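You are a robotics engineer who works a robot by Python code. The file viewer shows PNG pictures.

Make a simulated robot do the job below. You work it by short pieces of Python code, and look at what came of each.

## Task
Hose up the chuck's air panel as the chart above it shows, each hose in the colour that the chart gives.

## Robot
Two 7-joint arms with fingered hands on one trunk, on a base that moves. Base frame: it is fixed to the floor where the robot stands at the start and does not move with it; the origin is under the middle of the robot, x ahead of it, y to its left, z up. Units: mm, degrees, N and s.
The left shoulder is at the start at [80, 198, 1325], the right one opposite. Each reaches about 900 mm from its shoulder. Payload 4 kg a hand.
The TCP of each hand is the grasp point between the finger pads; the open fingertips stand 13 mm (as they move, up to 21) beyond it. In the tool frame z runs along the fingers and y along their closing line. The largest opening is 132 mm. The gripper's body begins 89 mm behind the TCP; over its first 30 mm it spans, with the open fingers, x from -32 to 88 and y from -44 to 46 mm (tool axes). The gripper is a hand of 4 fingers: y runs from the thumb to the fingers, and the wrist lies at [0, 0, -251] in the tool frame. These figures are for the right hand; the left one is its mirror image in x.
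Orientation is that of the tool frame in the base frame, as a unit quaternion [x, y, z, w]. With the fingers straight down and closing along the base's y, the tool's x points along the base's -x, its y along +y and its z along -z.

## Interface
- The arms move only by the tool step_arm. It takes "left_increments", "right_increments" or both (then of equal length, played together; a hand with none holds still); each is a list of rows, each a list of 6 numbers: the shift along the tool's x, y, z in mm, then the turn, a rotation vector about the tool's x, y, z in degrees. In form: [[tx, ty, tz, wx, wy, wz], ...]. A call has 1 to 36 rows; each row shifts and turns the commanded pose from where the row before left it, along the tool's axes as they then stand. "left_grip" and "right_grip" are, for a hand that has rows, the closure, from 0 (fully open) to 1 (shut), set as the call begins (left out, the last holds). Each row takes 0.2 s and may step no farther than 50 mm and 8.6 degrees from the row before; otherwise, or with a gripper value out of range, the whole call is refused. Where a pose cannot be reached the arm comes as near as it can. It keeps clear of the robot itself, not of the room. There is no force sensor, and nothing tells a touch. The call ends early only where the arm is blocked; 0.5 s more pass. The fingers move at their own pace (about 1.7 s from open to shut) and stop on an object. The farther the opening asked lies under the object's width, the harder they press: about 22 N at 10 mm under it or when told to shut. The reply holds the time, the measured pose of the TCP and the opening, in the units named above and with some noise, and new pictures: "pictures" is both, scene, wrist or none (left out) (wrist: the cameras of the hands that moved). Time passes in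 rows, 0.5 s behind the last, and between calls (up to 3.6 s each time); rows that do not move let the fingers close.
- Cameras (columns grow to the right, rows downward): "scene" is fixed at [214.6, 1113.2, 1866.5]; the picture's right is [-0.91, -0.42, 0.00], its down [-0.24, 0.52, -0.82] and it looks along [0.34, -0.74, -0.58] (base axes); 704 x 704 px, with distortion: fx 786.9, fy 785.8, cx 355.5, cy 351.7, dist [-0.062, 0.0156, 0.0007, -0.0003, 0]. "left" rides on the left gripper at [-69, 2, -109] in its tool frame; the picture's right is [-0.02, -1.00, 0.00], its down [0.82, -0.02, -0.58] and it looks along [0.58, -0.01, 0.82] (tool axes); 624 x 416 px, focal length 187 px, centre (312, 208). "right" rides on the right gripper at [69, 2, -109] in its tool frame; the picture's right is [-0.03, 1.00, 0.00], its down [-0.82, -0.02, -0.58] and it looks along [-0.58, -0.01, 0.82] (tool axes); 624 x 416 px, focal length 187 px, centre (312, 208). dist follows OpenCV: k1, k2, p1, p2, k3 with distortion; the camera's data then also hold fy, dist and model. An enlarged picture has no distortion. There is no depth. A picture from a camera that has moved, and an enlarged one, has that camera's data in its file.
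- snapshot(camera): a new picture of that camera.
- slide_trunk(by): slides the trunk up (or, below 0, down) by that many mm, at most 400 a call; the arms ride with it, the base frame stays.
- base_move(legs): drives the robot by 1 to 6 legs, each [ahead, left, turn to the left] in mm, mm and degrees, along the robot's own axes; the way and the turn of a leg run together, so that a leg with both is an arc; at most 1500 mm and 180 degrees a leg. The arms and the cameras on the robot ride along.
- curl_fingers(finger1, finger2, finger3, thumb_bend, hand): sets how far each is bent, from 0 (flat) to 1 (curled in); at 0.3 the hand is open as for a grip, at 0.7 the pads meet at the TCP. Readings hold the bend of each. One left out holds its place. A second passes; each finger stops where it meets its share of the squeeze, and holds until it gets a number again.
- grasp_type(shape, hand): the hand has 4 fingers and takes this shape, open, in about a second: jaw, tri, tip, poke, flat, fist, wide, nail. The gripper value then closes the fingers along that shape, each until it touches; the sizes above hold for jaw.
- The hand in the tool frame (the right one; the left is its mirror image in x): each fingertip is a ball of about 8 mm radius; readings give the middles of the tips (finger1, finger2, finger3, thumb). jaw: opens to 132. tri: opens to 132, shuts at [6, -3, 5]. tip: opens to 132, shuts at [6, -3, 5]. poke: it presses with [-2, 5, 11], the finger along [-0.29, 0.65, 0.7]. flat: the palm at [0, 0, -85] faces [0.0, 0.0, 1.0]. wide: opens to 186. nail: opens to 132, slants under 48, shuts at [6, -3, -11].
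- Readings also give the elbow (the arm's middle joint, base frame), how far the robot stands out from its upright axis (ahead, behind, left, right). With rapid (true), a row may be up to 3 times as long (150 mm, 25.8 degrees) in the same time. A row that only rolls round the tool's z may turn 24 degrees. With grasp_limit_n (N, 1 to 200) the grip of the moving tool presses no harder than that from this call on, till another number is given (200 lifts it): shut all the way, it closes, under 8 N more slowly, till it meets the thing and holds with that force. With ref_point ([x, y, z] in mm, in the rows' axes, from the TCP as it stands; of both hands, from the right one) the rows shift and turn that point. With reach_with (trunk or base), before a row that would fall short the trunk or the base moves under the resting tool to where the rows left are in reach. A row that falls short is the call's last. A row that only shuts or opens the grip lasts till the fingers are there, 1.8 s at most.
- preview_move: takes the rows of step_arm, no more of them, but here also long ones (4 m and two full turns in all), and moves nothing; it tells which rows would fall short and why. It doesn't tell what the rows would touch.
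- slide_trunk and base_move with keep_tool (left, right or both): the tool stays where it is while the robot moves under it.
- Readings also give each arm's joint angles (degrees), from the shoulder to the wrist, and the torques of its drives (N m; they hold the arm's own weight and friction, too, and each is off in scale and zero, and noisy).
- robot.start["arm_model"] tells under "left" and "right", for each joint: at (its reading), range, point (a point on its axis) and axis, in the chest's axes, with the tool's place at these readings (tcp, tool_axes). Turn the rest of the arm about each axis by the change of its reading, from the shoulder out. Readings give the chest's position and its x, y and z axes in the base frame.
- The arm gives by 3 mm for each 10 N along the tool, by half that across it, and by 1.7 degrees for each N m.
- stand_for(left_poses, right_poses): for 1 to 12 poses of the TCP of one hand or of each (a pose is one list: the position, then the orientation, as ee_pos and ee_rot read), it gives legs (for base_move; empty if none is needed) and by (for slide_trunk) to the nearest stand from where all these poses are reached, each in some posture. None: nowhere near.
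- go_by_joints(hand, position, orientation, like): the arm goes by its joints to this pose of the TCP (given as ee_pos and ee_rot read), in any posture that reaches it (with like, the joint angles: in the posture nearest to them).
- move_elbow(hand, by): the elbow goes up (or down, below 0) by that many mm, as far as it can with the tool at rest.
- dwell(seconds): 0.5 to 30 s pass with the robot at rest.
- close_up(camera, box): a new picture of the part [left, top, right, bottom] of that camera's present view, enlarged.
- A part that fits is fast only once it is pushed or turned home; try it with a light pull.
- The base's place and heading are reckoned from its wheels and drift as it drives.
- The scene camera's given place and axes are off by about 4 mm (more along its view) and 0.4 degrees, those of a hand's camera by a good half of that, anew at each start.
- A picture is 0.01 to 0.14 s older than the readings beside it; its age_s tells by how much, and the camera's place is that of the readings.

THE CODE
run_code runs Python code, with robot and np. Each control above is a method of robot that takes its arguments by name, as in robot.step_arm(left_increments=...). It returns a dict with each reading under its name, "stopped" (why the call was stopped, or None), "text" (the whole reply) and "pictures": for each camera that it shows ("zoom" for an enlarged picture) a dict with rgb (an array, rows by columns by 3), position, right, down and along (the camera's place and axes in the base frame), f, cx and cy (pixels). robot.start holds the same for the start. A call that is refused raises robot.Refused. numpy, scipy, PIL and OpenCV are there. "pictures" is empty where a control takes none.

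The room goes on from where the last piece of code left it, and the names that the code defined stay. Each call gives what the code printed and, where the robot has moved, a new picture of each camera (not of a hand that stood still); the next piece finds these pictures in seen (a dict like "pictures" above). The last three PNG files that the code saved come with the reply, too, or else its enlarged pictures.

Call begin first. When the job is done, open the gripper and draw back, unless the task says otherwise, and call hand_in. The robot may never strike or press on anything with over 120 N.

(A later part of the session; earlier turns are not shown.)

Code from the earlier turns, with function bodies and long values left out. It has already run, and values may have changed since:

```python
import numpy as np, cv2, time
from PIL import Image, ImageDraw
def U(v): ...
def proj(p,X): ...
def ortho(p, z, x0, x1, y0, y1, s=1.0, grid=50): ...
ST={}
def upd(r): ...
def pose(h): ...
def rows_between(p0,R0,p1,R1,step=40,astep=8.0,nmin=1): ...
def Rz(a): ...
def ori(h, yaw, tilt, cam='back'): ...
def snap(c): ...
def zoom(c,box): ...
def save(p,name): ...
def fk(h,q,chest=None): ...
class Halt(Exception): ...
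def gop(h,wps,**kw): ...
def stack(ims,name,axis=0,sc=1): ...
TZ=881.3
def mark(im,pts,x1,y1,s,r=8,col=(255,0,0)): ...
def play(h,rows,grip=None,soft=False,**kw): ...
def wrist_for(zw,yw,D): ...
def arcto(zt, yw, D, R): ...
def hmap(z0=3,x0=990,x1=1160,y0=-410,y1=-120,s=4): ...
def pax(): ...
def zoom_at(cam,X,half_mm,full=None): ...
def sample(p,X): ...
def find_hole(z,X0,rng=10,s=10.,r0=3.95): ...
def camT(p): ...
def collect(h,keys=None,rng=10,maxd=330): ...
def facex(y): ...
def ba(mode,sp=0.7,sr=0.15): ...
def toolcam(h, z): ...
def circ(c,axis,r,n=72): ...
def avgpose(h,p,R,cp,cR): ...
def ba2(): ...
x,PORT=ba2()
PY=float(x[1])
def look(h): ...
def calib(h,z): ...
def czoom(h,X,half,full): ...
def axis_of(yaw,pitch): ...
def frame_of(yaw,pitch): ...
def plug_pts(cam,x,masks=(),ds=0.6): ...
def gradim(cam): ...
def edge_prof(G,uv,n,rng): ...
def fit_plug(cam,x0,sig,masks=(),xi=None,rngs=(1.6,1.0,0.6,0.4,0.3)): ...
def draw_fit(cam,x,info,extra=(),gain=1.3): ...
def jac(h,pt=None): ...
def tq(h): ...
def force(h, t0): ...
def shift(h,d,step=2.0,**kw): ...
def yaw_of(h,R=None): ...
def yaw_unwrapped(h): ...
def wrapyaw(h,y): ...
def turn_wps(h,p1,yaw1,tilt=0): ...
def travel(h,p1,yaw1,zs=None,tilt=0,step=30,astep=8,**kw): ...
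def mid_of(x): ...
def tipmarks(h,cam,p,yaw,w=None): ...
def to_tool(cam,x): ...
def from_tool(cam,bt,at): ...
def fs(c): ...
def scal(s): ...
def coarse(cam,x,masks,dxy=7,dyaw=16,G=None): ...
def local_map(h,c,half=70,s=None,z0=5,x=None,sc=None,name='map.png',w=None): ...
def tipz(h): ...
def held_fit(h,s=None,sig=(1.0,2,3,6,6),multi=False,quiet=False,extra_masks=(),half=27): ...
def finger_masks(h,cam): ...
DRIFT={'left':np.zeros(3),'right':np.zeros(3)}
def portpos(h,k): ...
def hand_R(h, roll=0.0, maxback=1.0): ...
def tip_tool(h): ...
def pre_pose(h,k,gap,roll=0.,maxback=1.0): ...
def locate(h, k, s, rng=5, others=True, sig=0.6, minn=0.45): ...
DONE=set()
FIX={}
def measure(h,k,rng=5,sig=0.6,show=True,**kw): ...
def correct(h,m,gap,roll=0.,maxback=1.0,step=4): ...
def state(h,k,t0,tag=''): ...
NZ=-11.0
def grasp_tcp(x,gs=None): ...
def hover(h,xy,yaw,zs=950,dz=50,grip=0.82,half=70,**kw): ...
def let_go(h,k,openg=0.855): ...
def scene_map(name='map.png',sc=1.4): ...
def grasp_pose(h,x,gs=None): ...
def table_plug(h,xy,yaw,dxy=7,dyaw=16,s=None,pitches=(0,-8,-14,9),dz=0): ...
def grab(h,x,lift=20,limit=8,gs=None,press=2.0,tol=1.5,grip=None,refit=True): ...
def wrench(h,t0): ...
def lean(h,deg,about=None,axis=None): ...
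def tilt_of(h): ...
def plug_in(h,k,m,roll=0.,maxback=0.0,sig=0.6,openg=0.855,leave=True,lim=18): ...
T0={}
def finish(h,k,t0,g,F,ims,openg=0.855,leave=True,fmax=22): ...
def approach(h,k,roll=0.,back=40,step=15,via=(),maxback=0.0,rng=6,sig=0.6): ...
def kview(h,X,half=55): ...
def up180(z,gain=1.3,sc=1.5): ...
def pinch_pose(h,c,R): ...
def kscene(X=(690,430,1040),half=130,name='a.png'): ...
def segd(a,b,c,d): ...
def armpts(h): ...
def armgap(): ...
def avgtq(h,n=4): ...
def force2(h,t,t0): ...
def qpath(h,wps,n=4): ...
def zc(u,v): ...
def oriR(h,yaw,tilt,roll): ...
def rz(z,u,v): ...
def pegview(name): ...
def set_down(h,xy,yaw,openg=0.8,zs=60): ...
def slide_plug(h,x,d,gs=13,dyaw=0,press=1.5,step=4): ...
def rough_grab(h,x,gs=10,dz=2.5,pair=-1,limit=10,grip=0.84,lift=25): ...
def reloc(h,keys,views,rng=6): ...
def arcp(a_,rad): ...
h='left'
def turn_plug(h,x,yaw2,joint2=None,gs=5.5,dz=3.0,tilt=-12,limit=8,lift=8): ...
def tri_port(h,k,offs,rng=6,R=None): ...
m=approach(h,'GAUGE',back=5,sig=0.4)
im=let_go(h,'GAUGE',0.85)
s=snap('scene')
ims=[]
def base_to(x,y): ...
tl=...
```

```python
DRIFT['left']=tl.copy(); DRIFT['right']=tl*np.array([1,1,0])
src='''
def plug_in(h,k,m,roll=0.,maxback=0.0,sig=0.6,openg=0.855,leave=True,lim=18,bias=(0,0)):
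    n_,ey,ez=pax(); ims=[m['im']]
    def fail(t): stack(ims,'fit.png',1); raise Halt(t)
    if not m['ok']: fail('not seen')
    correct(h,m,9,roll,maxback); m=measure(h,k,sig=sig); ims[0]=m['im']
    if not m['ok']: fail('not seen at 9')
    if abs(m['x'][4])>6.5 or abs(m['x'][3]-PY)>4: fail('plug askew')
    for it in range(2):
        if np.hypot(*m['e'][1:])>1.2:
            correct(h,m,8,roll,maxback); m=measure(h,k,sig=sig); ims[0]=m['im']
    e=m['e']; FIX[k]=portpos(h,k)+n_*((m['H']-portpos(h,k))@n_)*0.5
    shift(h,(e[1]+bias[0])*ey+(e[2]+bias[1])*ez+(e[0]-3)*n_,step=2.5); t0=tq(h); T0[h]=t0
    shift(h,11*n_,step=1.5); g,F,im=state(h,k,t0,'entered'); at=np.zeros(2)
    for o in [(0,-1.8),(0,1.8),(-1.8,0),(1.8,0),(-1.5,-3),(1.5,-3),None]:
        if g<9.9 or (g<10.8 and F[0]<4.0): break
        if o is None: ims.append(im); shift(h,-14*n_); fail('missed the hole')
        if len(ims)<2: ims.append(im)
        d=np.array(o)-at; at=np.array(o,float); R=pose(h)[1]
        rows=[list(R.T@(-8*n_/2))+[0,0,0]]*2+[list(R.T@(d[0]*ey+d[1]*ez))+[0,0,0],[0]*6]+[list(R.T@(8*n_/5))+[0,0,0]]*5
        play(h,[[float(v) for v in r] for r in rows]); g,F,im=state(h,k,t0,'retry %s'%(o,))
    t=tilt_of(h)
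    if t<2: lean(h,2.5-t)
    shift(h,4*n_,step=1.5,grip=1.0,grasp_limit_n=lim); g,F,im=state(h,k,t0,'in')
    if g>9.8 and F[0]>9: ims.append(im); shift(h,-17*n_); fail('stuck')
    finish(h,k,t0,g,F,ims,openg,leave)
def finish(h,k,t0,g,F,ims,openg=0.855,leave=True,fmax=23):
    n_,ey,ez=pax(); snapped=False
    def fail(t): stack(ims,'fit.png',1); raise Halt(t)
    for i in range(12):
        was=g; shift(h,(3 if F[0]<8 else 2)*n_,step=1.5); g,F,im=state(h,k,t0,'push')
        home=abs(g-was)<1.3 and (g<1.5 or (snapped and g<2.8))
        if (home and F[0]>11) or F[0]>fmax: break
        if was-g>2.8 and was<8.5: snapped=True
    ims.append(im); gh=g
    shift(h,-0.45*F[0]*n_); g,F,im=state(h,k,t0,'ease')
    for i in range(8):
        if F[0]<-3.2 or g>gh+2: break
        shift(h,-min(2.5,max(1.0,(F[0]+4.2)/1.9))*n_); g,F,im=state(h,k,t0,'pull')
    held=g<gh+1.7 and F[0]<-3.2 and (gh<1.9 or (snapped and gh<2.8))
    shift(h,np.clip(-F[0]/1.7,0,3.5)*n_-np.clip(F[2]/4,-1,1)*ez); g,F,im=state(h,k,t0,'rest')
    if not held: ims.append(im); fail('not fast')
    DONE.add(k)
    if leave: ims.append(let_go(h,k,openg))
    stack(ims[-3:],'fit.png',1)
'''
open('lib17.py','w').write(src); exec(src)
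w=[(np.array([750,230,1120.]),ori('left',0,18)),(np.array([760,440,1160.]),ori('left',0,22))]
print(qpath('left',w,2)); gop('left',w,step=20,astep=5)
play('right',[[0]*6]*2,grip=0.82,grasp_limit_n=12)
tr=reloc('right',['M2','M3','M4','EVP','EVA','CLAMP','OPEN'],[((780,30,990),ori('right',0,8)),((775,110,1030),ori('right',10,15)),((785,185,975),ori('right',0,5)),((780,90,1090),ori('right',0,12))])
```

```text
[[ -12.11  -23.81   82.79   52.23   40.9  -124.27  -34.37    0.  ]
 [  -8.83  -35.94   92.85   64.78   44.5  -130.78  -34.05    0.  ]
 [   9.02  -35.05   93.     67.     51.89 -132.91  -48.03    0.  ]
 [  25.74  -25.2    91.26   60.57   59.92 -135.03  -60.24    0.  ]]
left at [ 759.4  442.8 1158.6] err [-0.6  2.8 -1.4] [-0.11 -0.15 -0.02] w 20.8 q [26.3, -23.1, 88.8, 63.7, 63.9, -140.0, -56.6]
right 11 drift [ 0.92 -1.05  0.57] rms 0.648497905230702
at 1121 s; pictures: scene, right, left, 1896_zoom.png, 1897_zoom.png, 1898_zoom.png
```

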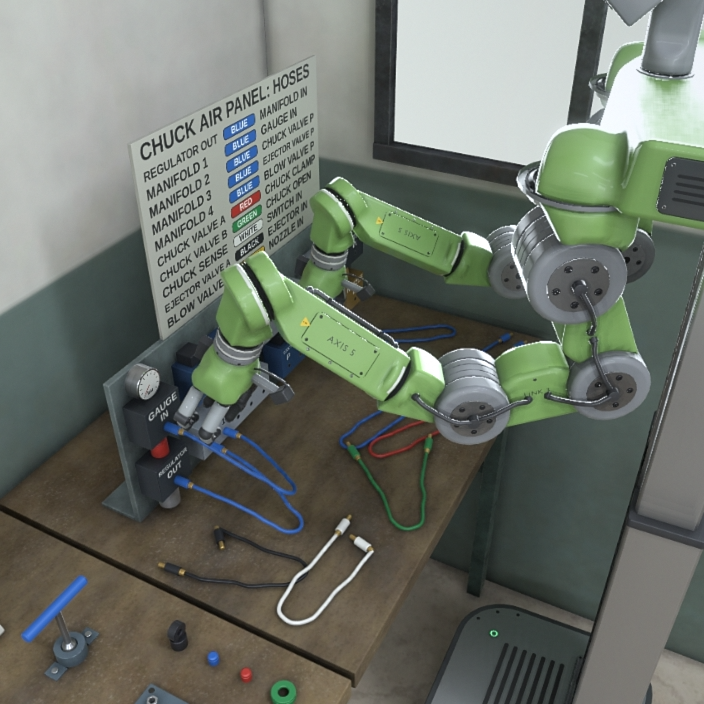

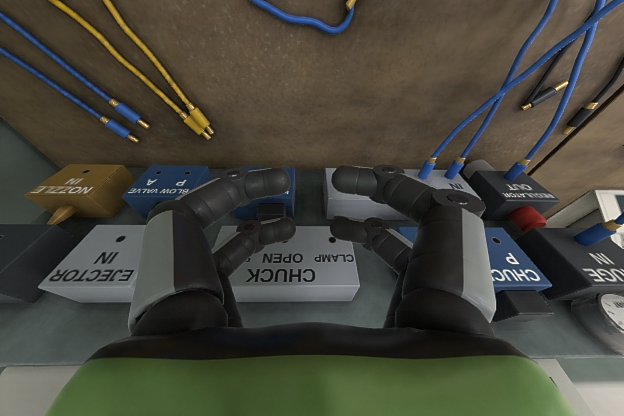

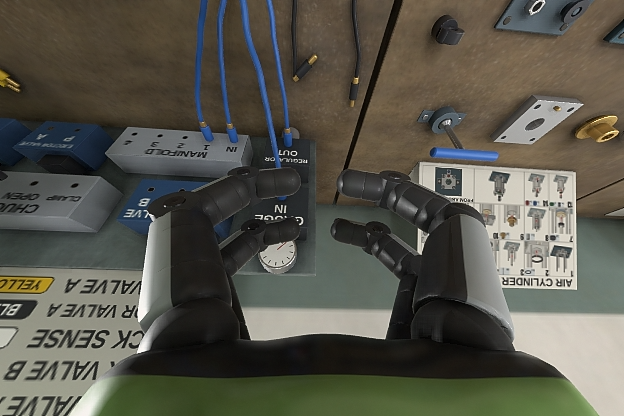

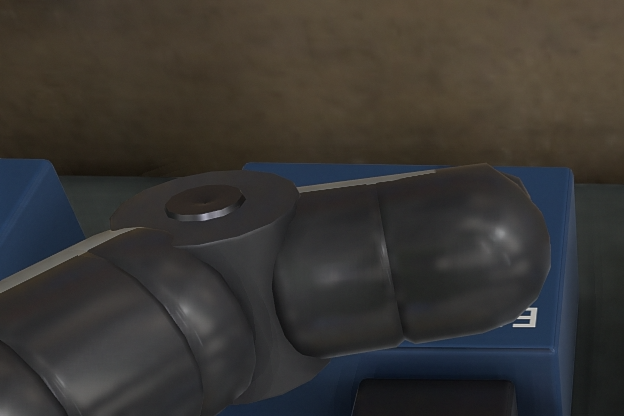

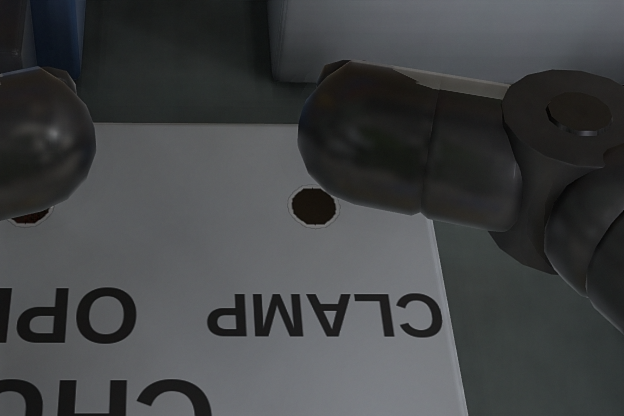

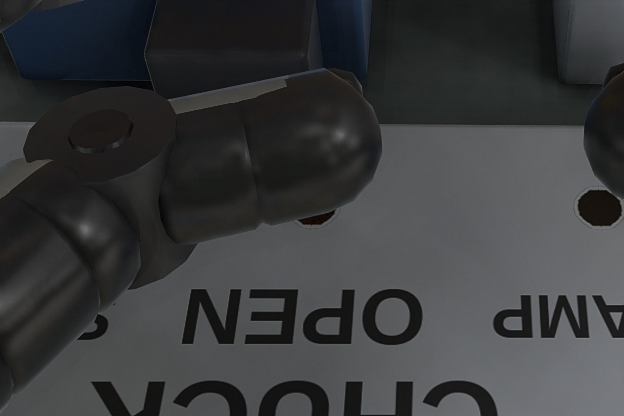

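```python
DRIFT['right']=tr.copy()
h='right'
gop(h,[(np.array([720,0,1020.]),ori(h,0,5)),(np.array([640,-65,965.]),ori(h,-18,0))],step=20,astep=5,grip=0.82)
s=look(h); im=ortho(s,TZ+6,540,780,-200,80,3,20); im.save('map.png')
xa,ia,za=table_plug(h,(644,-68),-108,s=s); xb,ib,zb=table_plug(h,(607,-53),-108,s=s); print(xa,ia['good'],xb,ib['good'])
```

```text
right at [639.5 -66.2 964.8] err [-0.5 -1.2 -0.2] [ 0.1  -0.13 -0.06] w 23.8 q [-8.4, -41.9, 72.9, 72.1, 133.6, 129.2, 69.1]
[ 640.53  -71.32  887.77 -111.47   -0.08] 0.77 [ 602.95  -57.74  888.21 -111.22    1.28] 0.7
at 1124 s; pictures: scene, right, map.png
```

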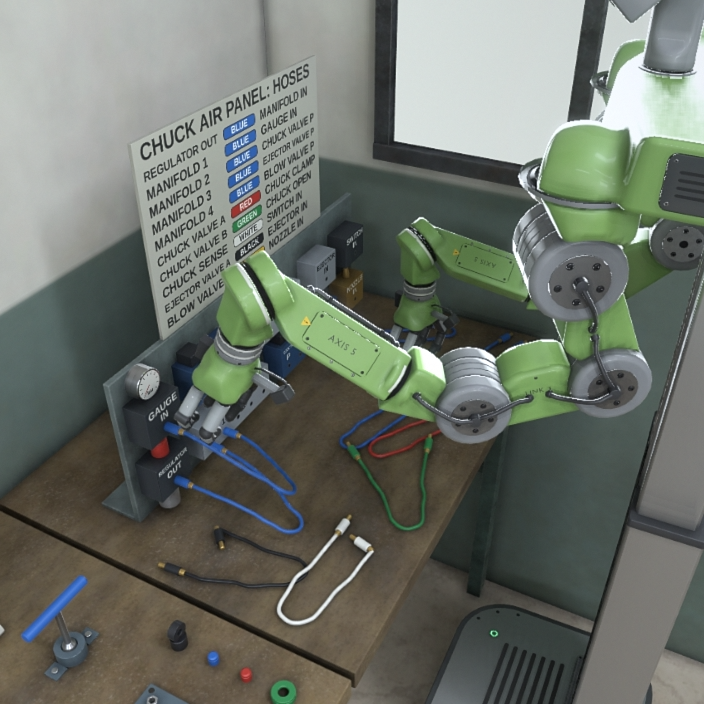

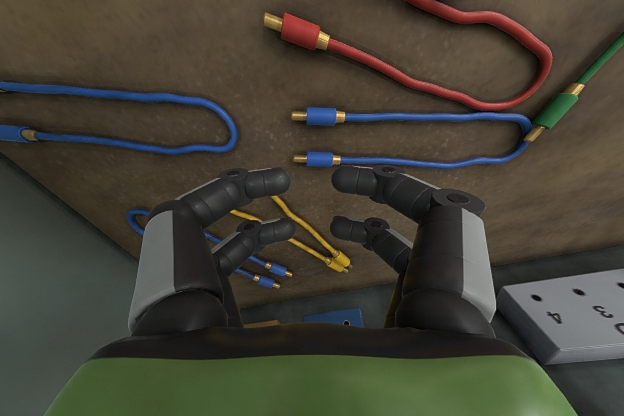

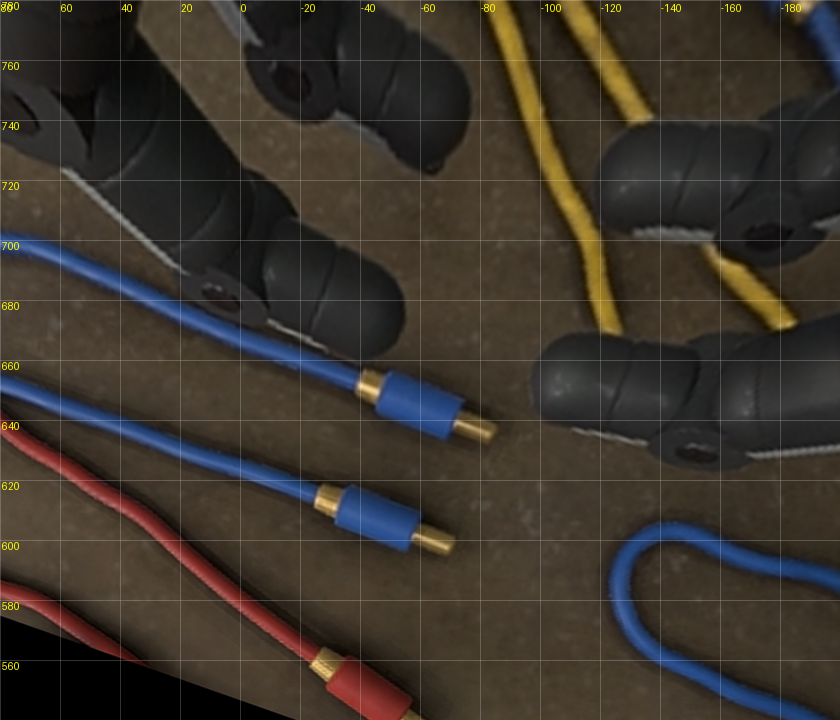

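```python
def spread(h,x,pivot,ang,side=1,back=24,dz=1.5,lift=45):
    c=x[:3]-back*axis_of(x[3],0); yw=x[3]+90*side; p=np.r_[c[:2],TZ+8+NZ+dz]; R=ori(h,yw,0)
    gop(h,[(p+[0,0,30],R)],step=12,astep=6,grip=1.0,grasp_limit_n=8,verbose=False); play(h,[[0]*6]*4)
    s=look(h); t0=tq(h); play(h,rows_between(s['p'],s['R'],p+[0,0,18],R,5,3)+rows_between(p+[0,0,18],R,p,R,4)); print('down',pose(h)[0]-p,force(h,t0).round(1))
    P=np.r_[pivot,p[2]]; n=int(np.ceil(abs(ang)/8)); w=[(P+Rz(ang*t)@(p-P),ori(h,yw+ang*t,0)) for t in np.linspace(0,1,n+1)[1:]]
    gop(h,w,step=7,astep=4,verbose=False); shift(h,-2.5*U(w[-1][0]-w[-2][0] if n>1 else w[-1][0]-p)); shift(h,[0,0,lift],step=9,grip=0.82)
    return (P+Rz(ang)@(np.r_[mid_of(x)[:2],p[2]]-P))[:2],x[3]+ang
xyA,ydA=spread('right',xa,(690,125),30); print(xyA,ydA)
s=look('right'); im=ortho(s,TZ+6,540,820,-160,160,3,20); im.save('map.png')
gop('right',[(np.array([720,-190,1000.]),ori('right',10,8))],step=20,astep=5)
kscene((680,30,900),half=80)
```

```text
down [ 1.48  0.09 -0.6 ] [ 0.1  0.2 -0.3]
[743.39 -56.9 ] -81.4745536205396
right at [ 716.8 -189.7  999.8] err [-3.2  0.3 -0.2] [0.21 0.08 0.02] w 22.2 q [13.4, -29.8, 74.7, 62.4, 140.0, 124.5, 23.1]
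at 1137 s; pictures: scene, right, map.png, a.png
```

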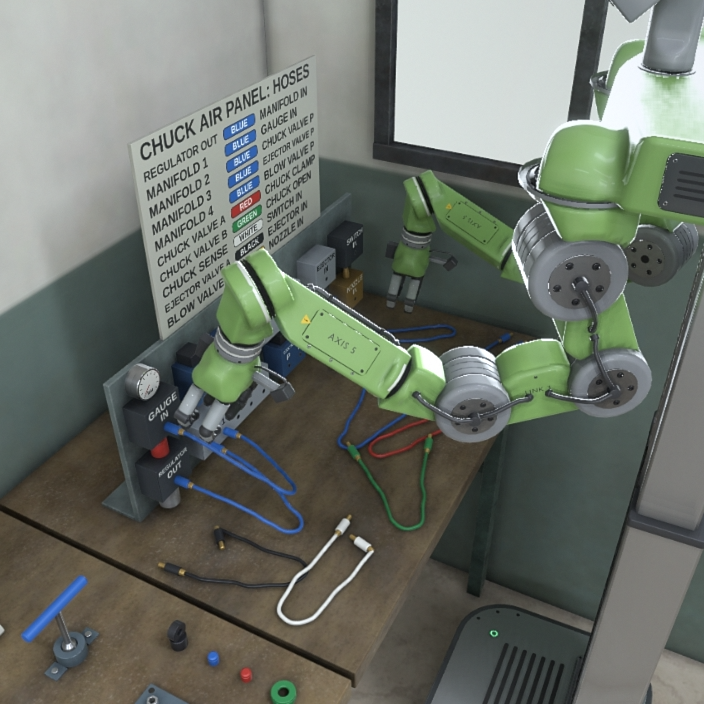

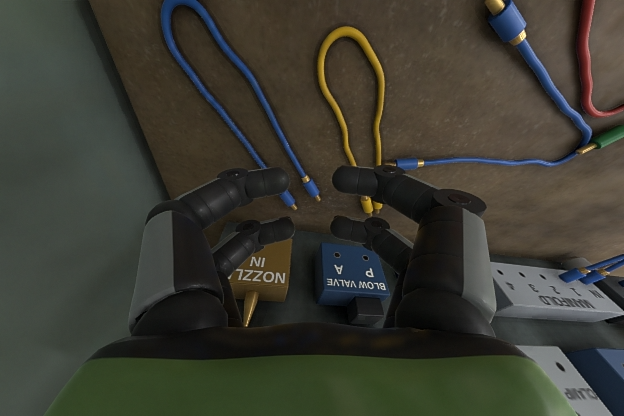

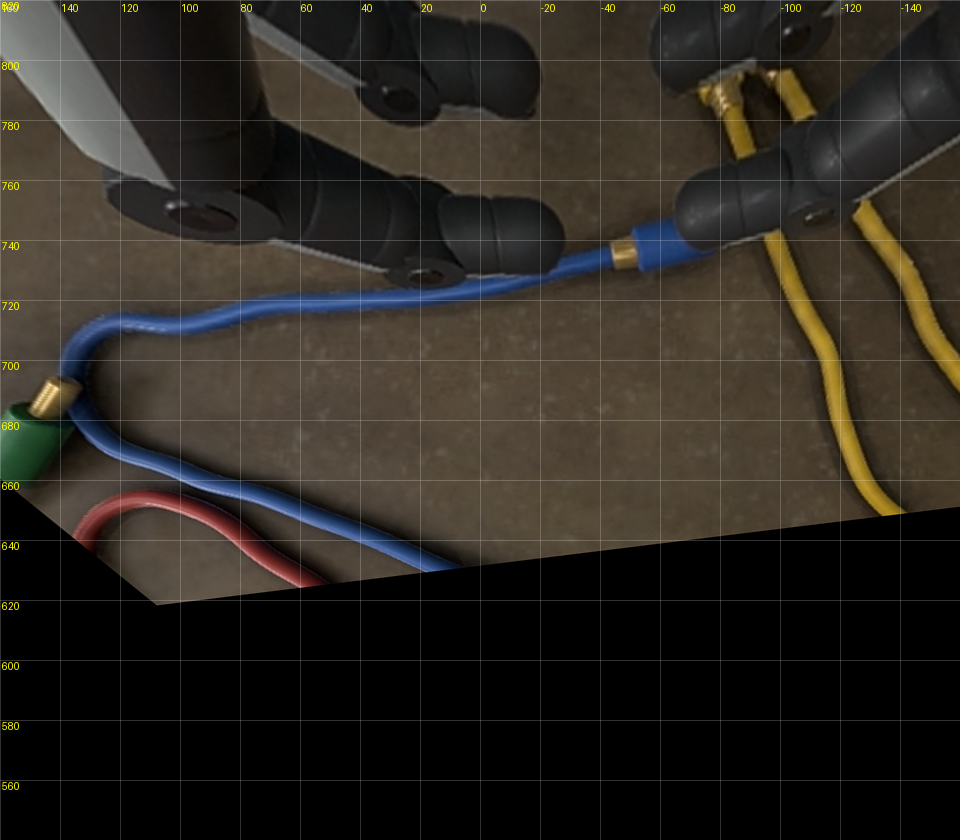

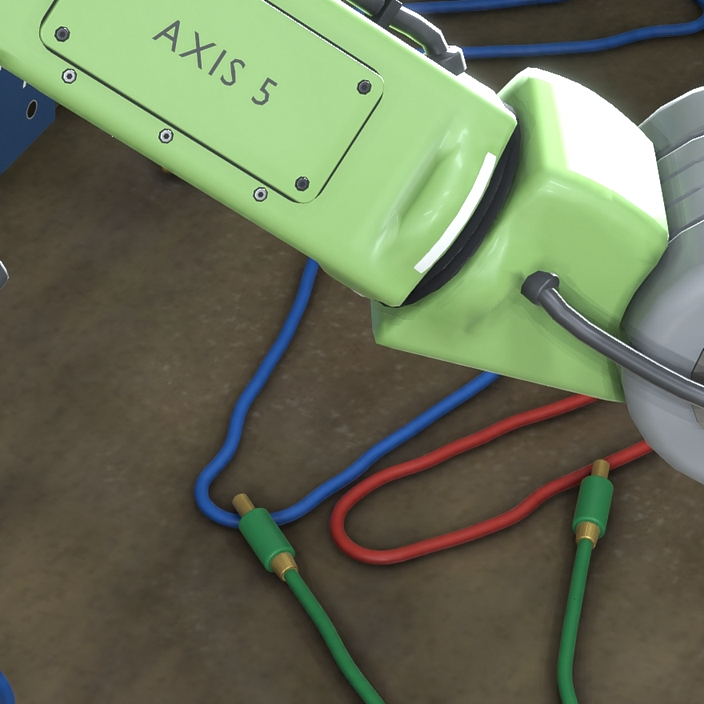

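```python
h='left'
w=[(np.array([760,230,1130.]),ori(h,0,20)),(np.array([760,100,1020.]),ori(h,-35,5)),(np.array([740,-30,960.]),ori(h,-80,0))]
print(qpath(h,w,2)); gop(h,w,step=25,astep=7,grip=0.82); print(armgap()[0])
x,info=hover(h,(739,-62),-80,zs=930)
```

```text
[[   9.15  -31.26   86.76   71.89   53.79 -135.39  -46.21    0.  ]
 [  -8.78  -30.96   85.83   70.     45.59 -132.91  -32.94    0.  ]
 [ -15.8   -21.37   77.76   60.77   47.45 -132.09  -43.      0.  ]
 [ -22.47   -7.27   65.78   49.78   48.04 -129.95  -54.49    0.  ]
 [ -30.21    2.52   55.16   45.75   45.13 -125.94  -71.95    0.  ]
 [ -37.35   15.64   41.76   39.5    40.66 -119.55  -91.23    0.01]]
left at [737.7 -29.9 959. ] err [-2.3  0.1 -1. ] [-0.01  0.16 -0.1 ] w 23.1 q [-37.4, 14.4, 43.6, 39.5, 41.3, -120.5, -90.6]
162.4484168706729
plug [743.09 -77.37 888.02 -76.76   0.36] good 0.85
at 1145 s; pictures: scene, left, map.png
```

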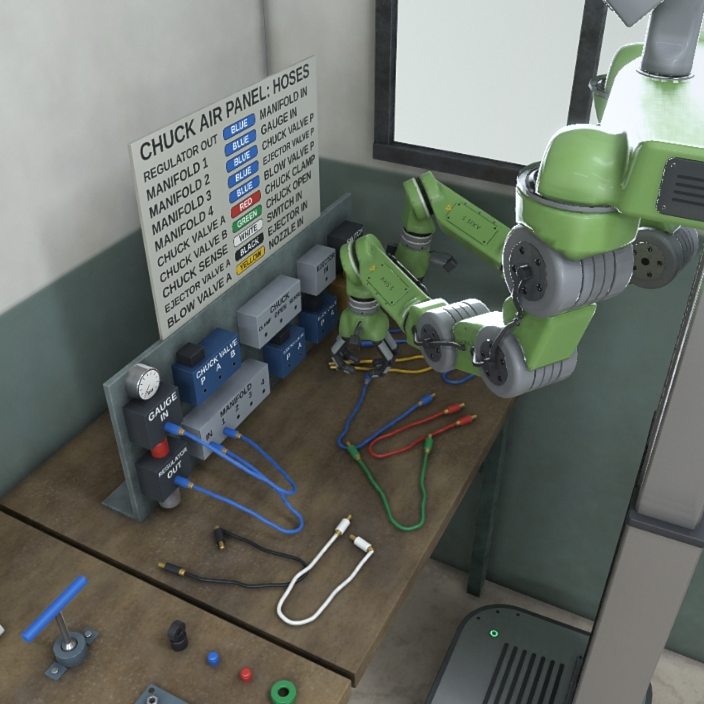

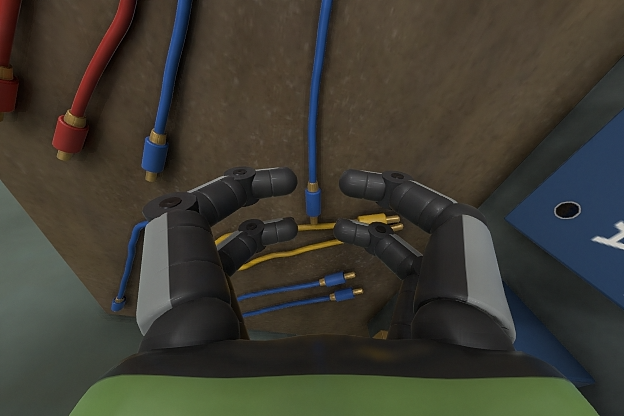

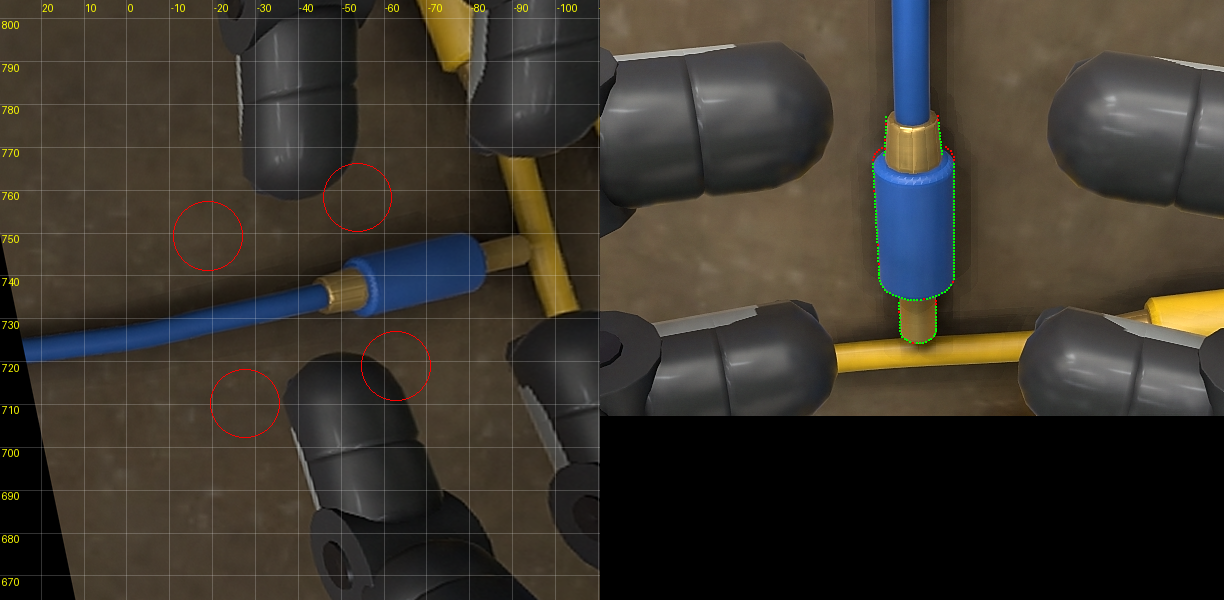

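```python
grab(h,x,limit=8,grip=0.83)
def simgap(qs):
    A={}
    for hh in ('left','right'):
        p,R,pts=fk(hh,qs[hh]); A[hh]=np.vstack([pts[1:],p])
    L,Rr=A['left'],A['right']
    return min((segd(L[i],L[i+1],Rr[j],Rr[j+1])[0],i,j) for i in range(len(L)-1) for j in range(len(Rr)-1))
pB,RB,_=grasp_pose('right',xb)
qr=qpath('right',[(np.array([660,-120,960.]),ori('right',-50,0)),(pB+[0,0,50],RB),(pB,RB)],2); print(qr)
for P,yw,tl,rl in [((775,-25,925),-62,22,0),((785,0,935),-50,22,-8),((790,30,950),-40,20,-10),((790,60,960),-30,15,-12)]:
    ql=qpath('left',[(np.array(P,float),oriR('left',yw,tl,rl))],2)[-1]
    print(P,ql,simgap({'left':ql[:7],'right':qr[-1,:7]}),simgap({'left':ql[:7],'right':qr[-3,:7]}))
```

```text
refit [742.83 -77.8  887.73 -76.8    0.36] 0.84
down [ 1.82 -0.86 -0.63] F [-0.3 -0.7 -3.3]
held: shoulder [ 36.02   0.68 -10.35] yaw -0.2 pitch 0.0 good 0.74 tips [  8.   12.4 -13.4  -9.6]
held: shoulder [ 36.35   0.94 -10.18] yaw -0.2 pitch -0.3 good 0.79 tips [  8.   12.4 -12.1  -9.6]
[[-18.1, 8.0, -11.8], [17.6, 12.4, -12.0], [17.8, -12.1, -11.0], [-19.2, -9.6, -11.2]]
[[  6.79 -33.94  72.15  68.03 134.58 127.77  56.92   0.01]
 [  1.14 -34.74  66.84  72.96 131.05 132.78  89.2    0.01]
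 [ -7.82 -34.73  58.33  81.48 131.01 132.83 128.73   0.01]
 [-17.71 -32.63  49.68  87.59 131.51 132.09 169.73   0.01]
 [-17.7  -23.44  31.69  96.15 131.78 131.67 170.     0.02]
 [-17.65  -3.97  -6.58 114.81 131.9  131.54 170.     0.37]]
(775, -25, 925) [-29.31   2.73  39.46  54.14  39.41 -92.67 -94.89   0.  ] (np.float64(128.72024344682333), 3, 3) (np.float64(126.79949297783757), 3, 4)
(785, 0, 935) [-24.34   1.66  42.52  52.69  45.21 -95.76 -84.84   0.  ] (np.float64(163.1038430770816), 3, 3) (np.float64(160.66910466931975), 3, 4)
(790, 30, 950) [-21.52  -1.76  47.09  54.13  45.96 -99.87 -74.86   0.  ] (np.float64(179.32393905913432), 5, 5) (np.float64(179.34486131692165), 3, 4)
(790, 60, 960) [ -18.79   -3.12   51.81   51.9    47.85 -106.11  -64.2     0.  ] (np.float64(191.82367070953356), 5, 5) (np.float64(191.87447186883236), 5, 5)
at 1151 s; pictures: scene, left, fit.png
```

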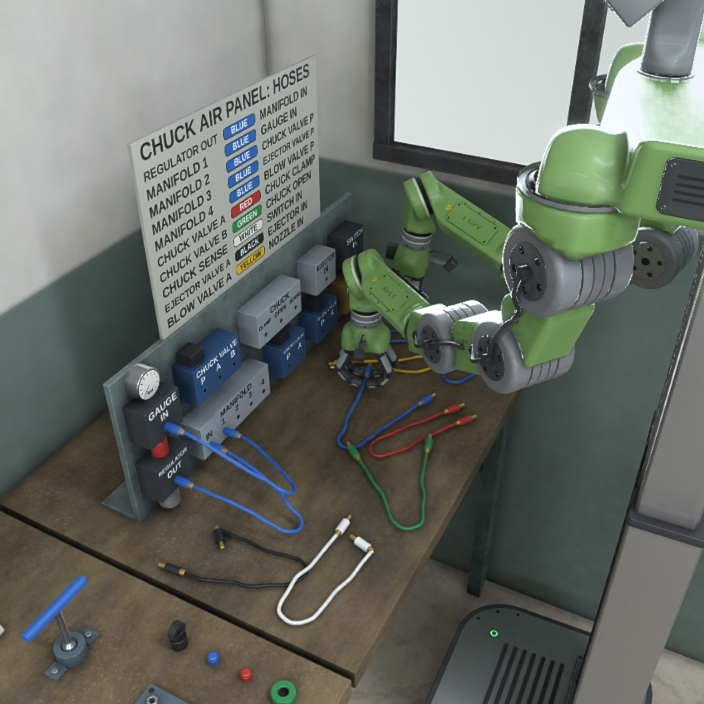

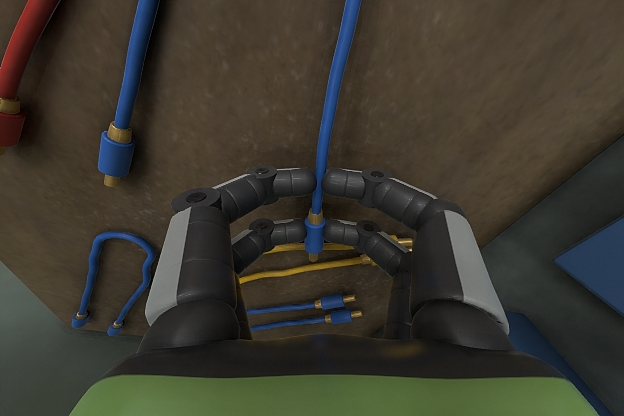

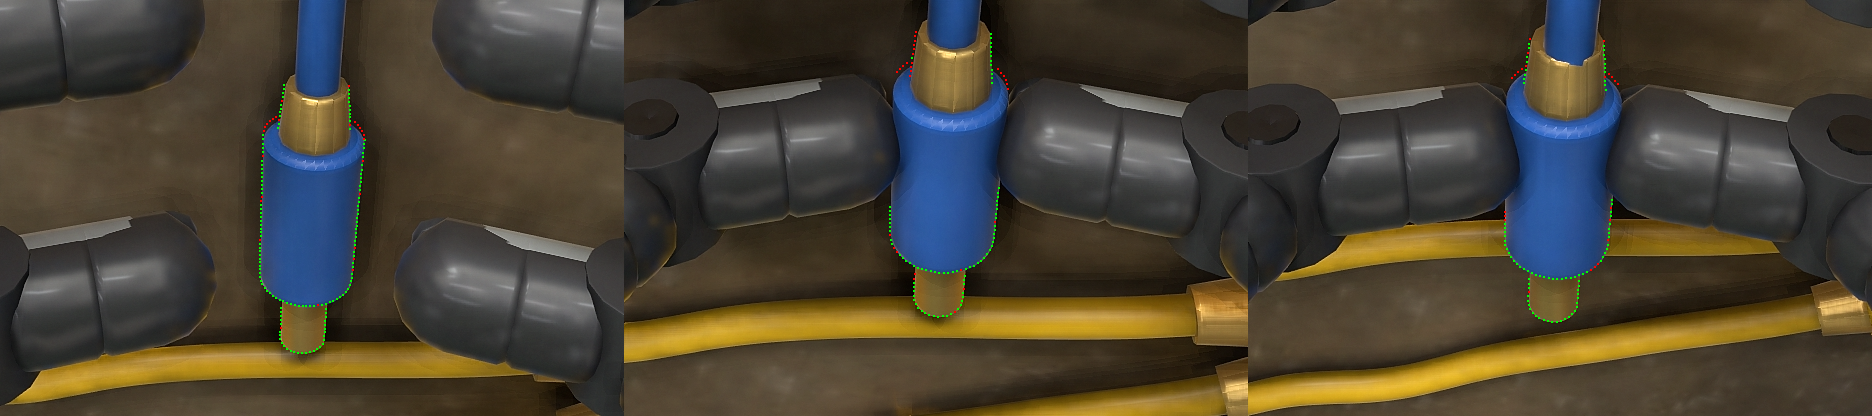

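```python
w=[(np.array([775,5,930.]),ori(h,-50,0)),(np.array([800,80,950.]),ori(h,-15,0)),(np.array([805,130,960.]),ori(h,10,0))]
print(qpath(h,w,1)); gop(h,w,step=10,astep=5); print(armgap()[0])
r=look('right'); im=ortho(r,TZ+6,540,860,-160,200,2.6,20); im.save('map.png')
kscene((680,50,900),half=90)
```

```text
[[ -31.93   18.39   39.28   33.84   36.36 -111.51  -70.98    0.  ]
 [ -23.23   12.01   49.19   33.06   38.49 -115.53  -42.57    0.  ]
 [ -17.67    6.75   56.31   32.53   39.57 -117.5   -22.05    0.  ]]
left at [805.5 130.5 961.2] err [0.5 0.5 1.2] [ 0.24 -0.09 -0.48] w 5.2 q [-17.9, 6.5, 57.0, 32.5, 39.5, -117.9, -22.1]
331.4575238003713
at 1156 s; pictures: scene, left, map.png, a.png
```

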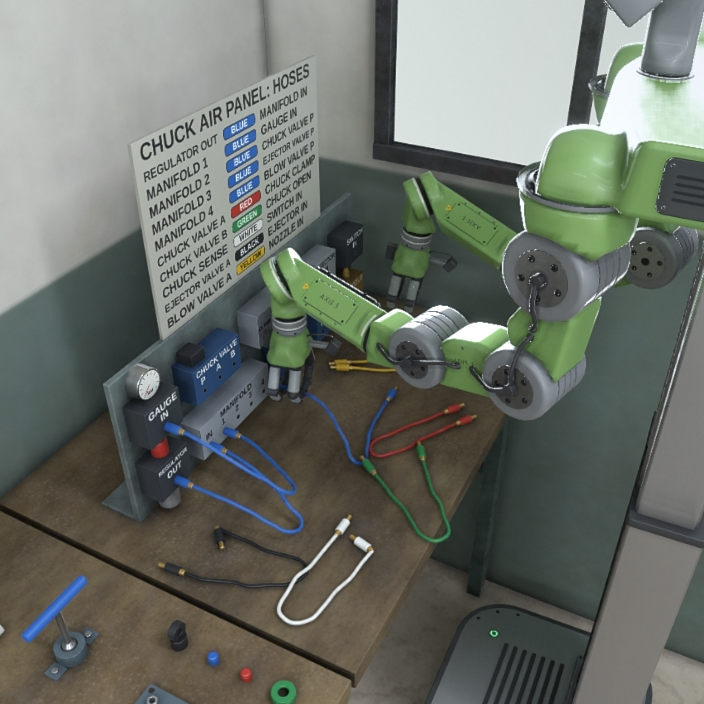

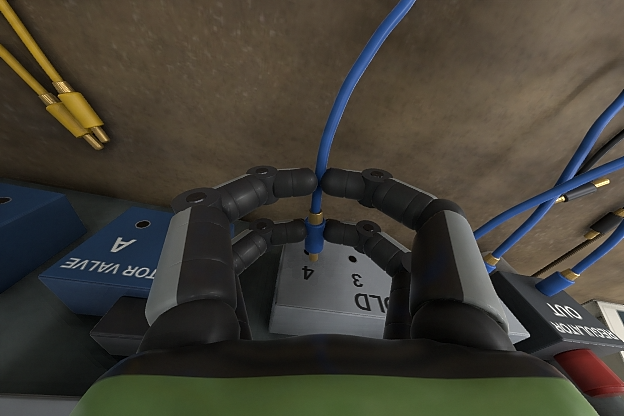

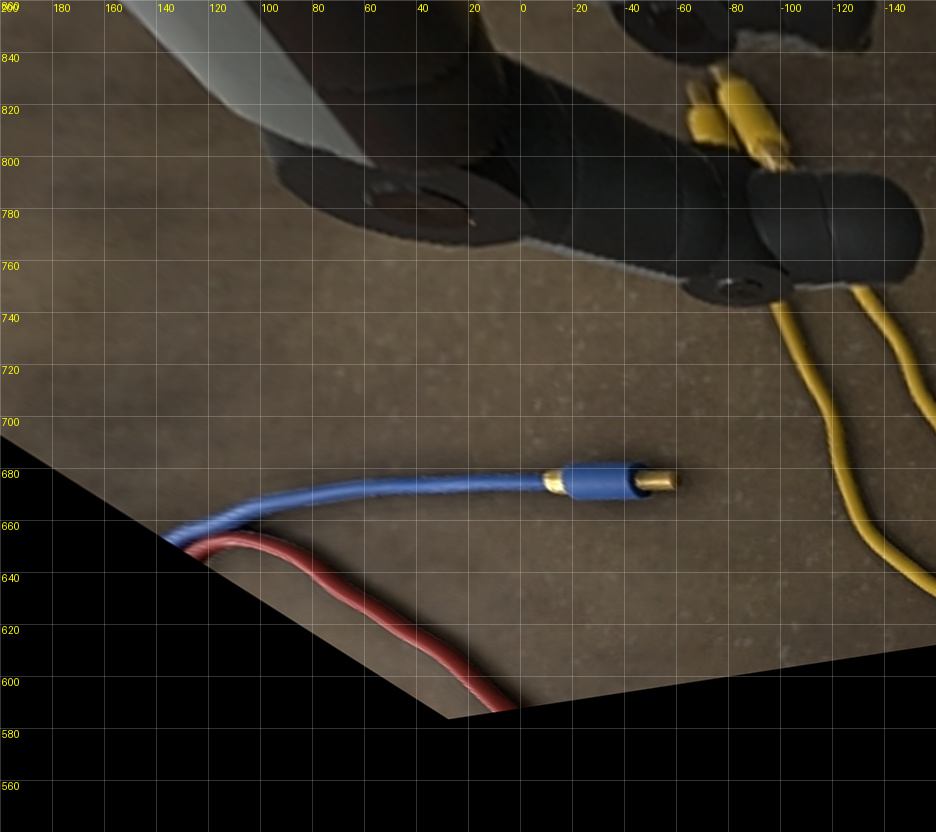

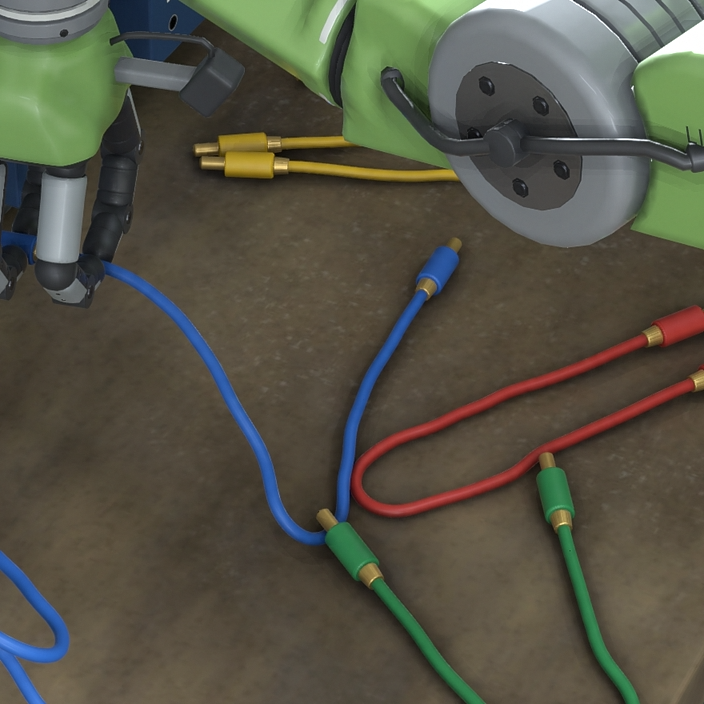

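```python
h='right'
w=[(np.array([690,-100,975.]),ori(h,-40,0)),(np.array([675,-10,945.]),ori(h,-90,0))]
print(qpath(h,w,2)); gop(h,w,step=20,astep=7,grip=0.82); print(armgap()[0])
x,info=hover(h,(675,-30),-90,zs=930)
```

```text
[[  4.94 -30.85  73.13  64.64 133.89 128.97  53.02   0.01]
 [ -2.24 -28.6   68.86  66.13 129.46 135.15  80.96   0.  ]
 [ -9.54 -26.06  61.12  71.38 129.37 135.26 113.19   0.01]
 [-16.87 -22.16  53.24  75.   129.81 134.62 145.97   0.01]]
right at [677.3  -9.8 945.9] err [2.3 0.2 0.9] [ 0.   -0.32  0.32] w 22.2 q [-16.8, -22.9, 54.5, 74.9, 129.5, 134.8, 145.6]
172.4989381280461
plug [ 682.08  -39.52  888.3  -101.42   -0.04] good 0.0
at 1161 s; pictures: scene, right, map.png
```

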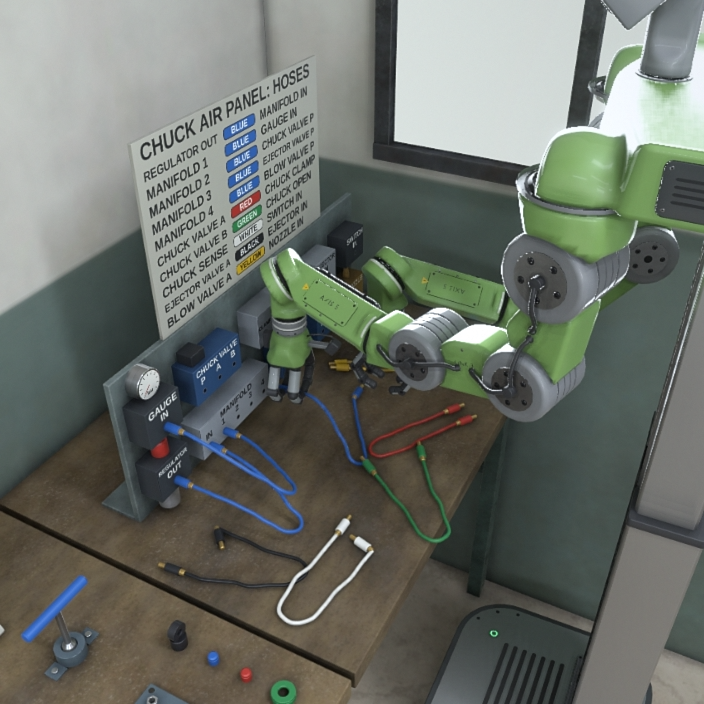

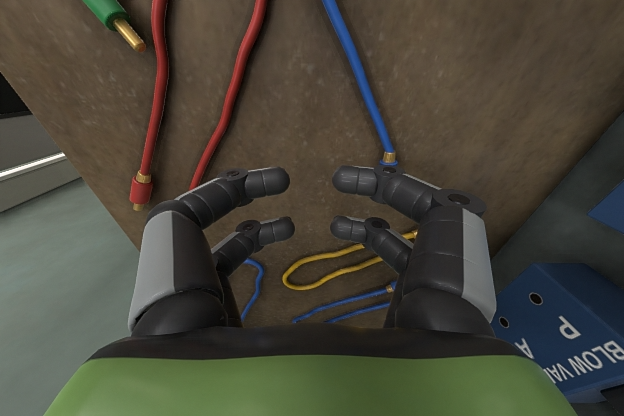

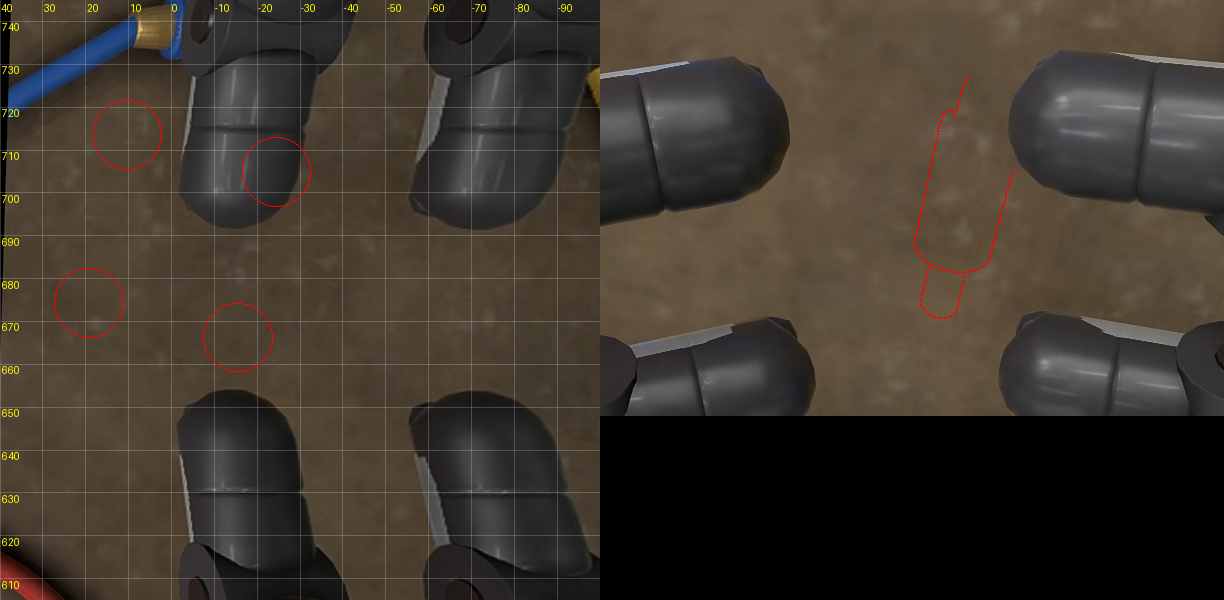

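```python
gop('left',[(np.array([800,140,960.]),oriR('left',10,0,-10))],step=8,astep=4)
upd(robot.dwell(seconds=2)); shift('right',[30,-25,10],step=10)
r=look('right'); im=ortho(r,TZ+6,660,840,-100,120,4,10); im.save('map.png'); print(armgap()[0])
kscene((720,50,900),half=70)
```

```text
left at [799.2 139.3 961.4] err [-0.8 -0.7  1.4] [-0.01 -0.12  0.49] w 5.2 q [-12.4, -1.4, 60.4, 39.0, 47.2, -114.9, -27.3]
194.7672717996523
at 1166 s; pictures: scene, right, left, map.png, a.png
```

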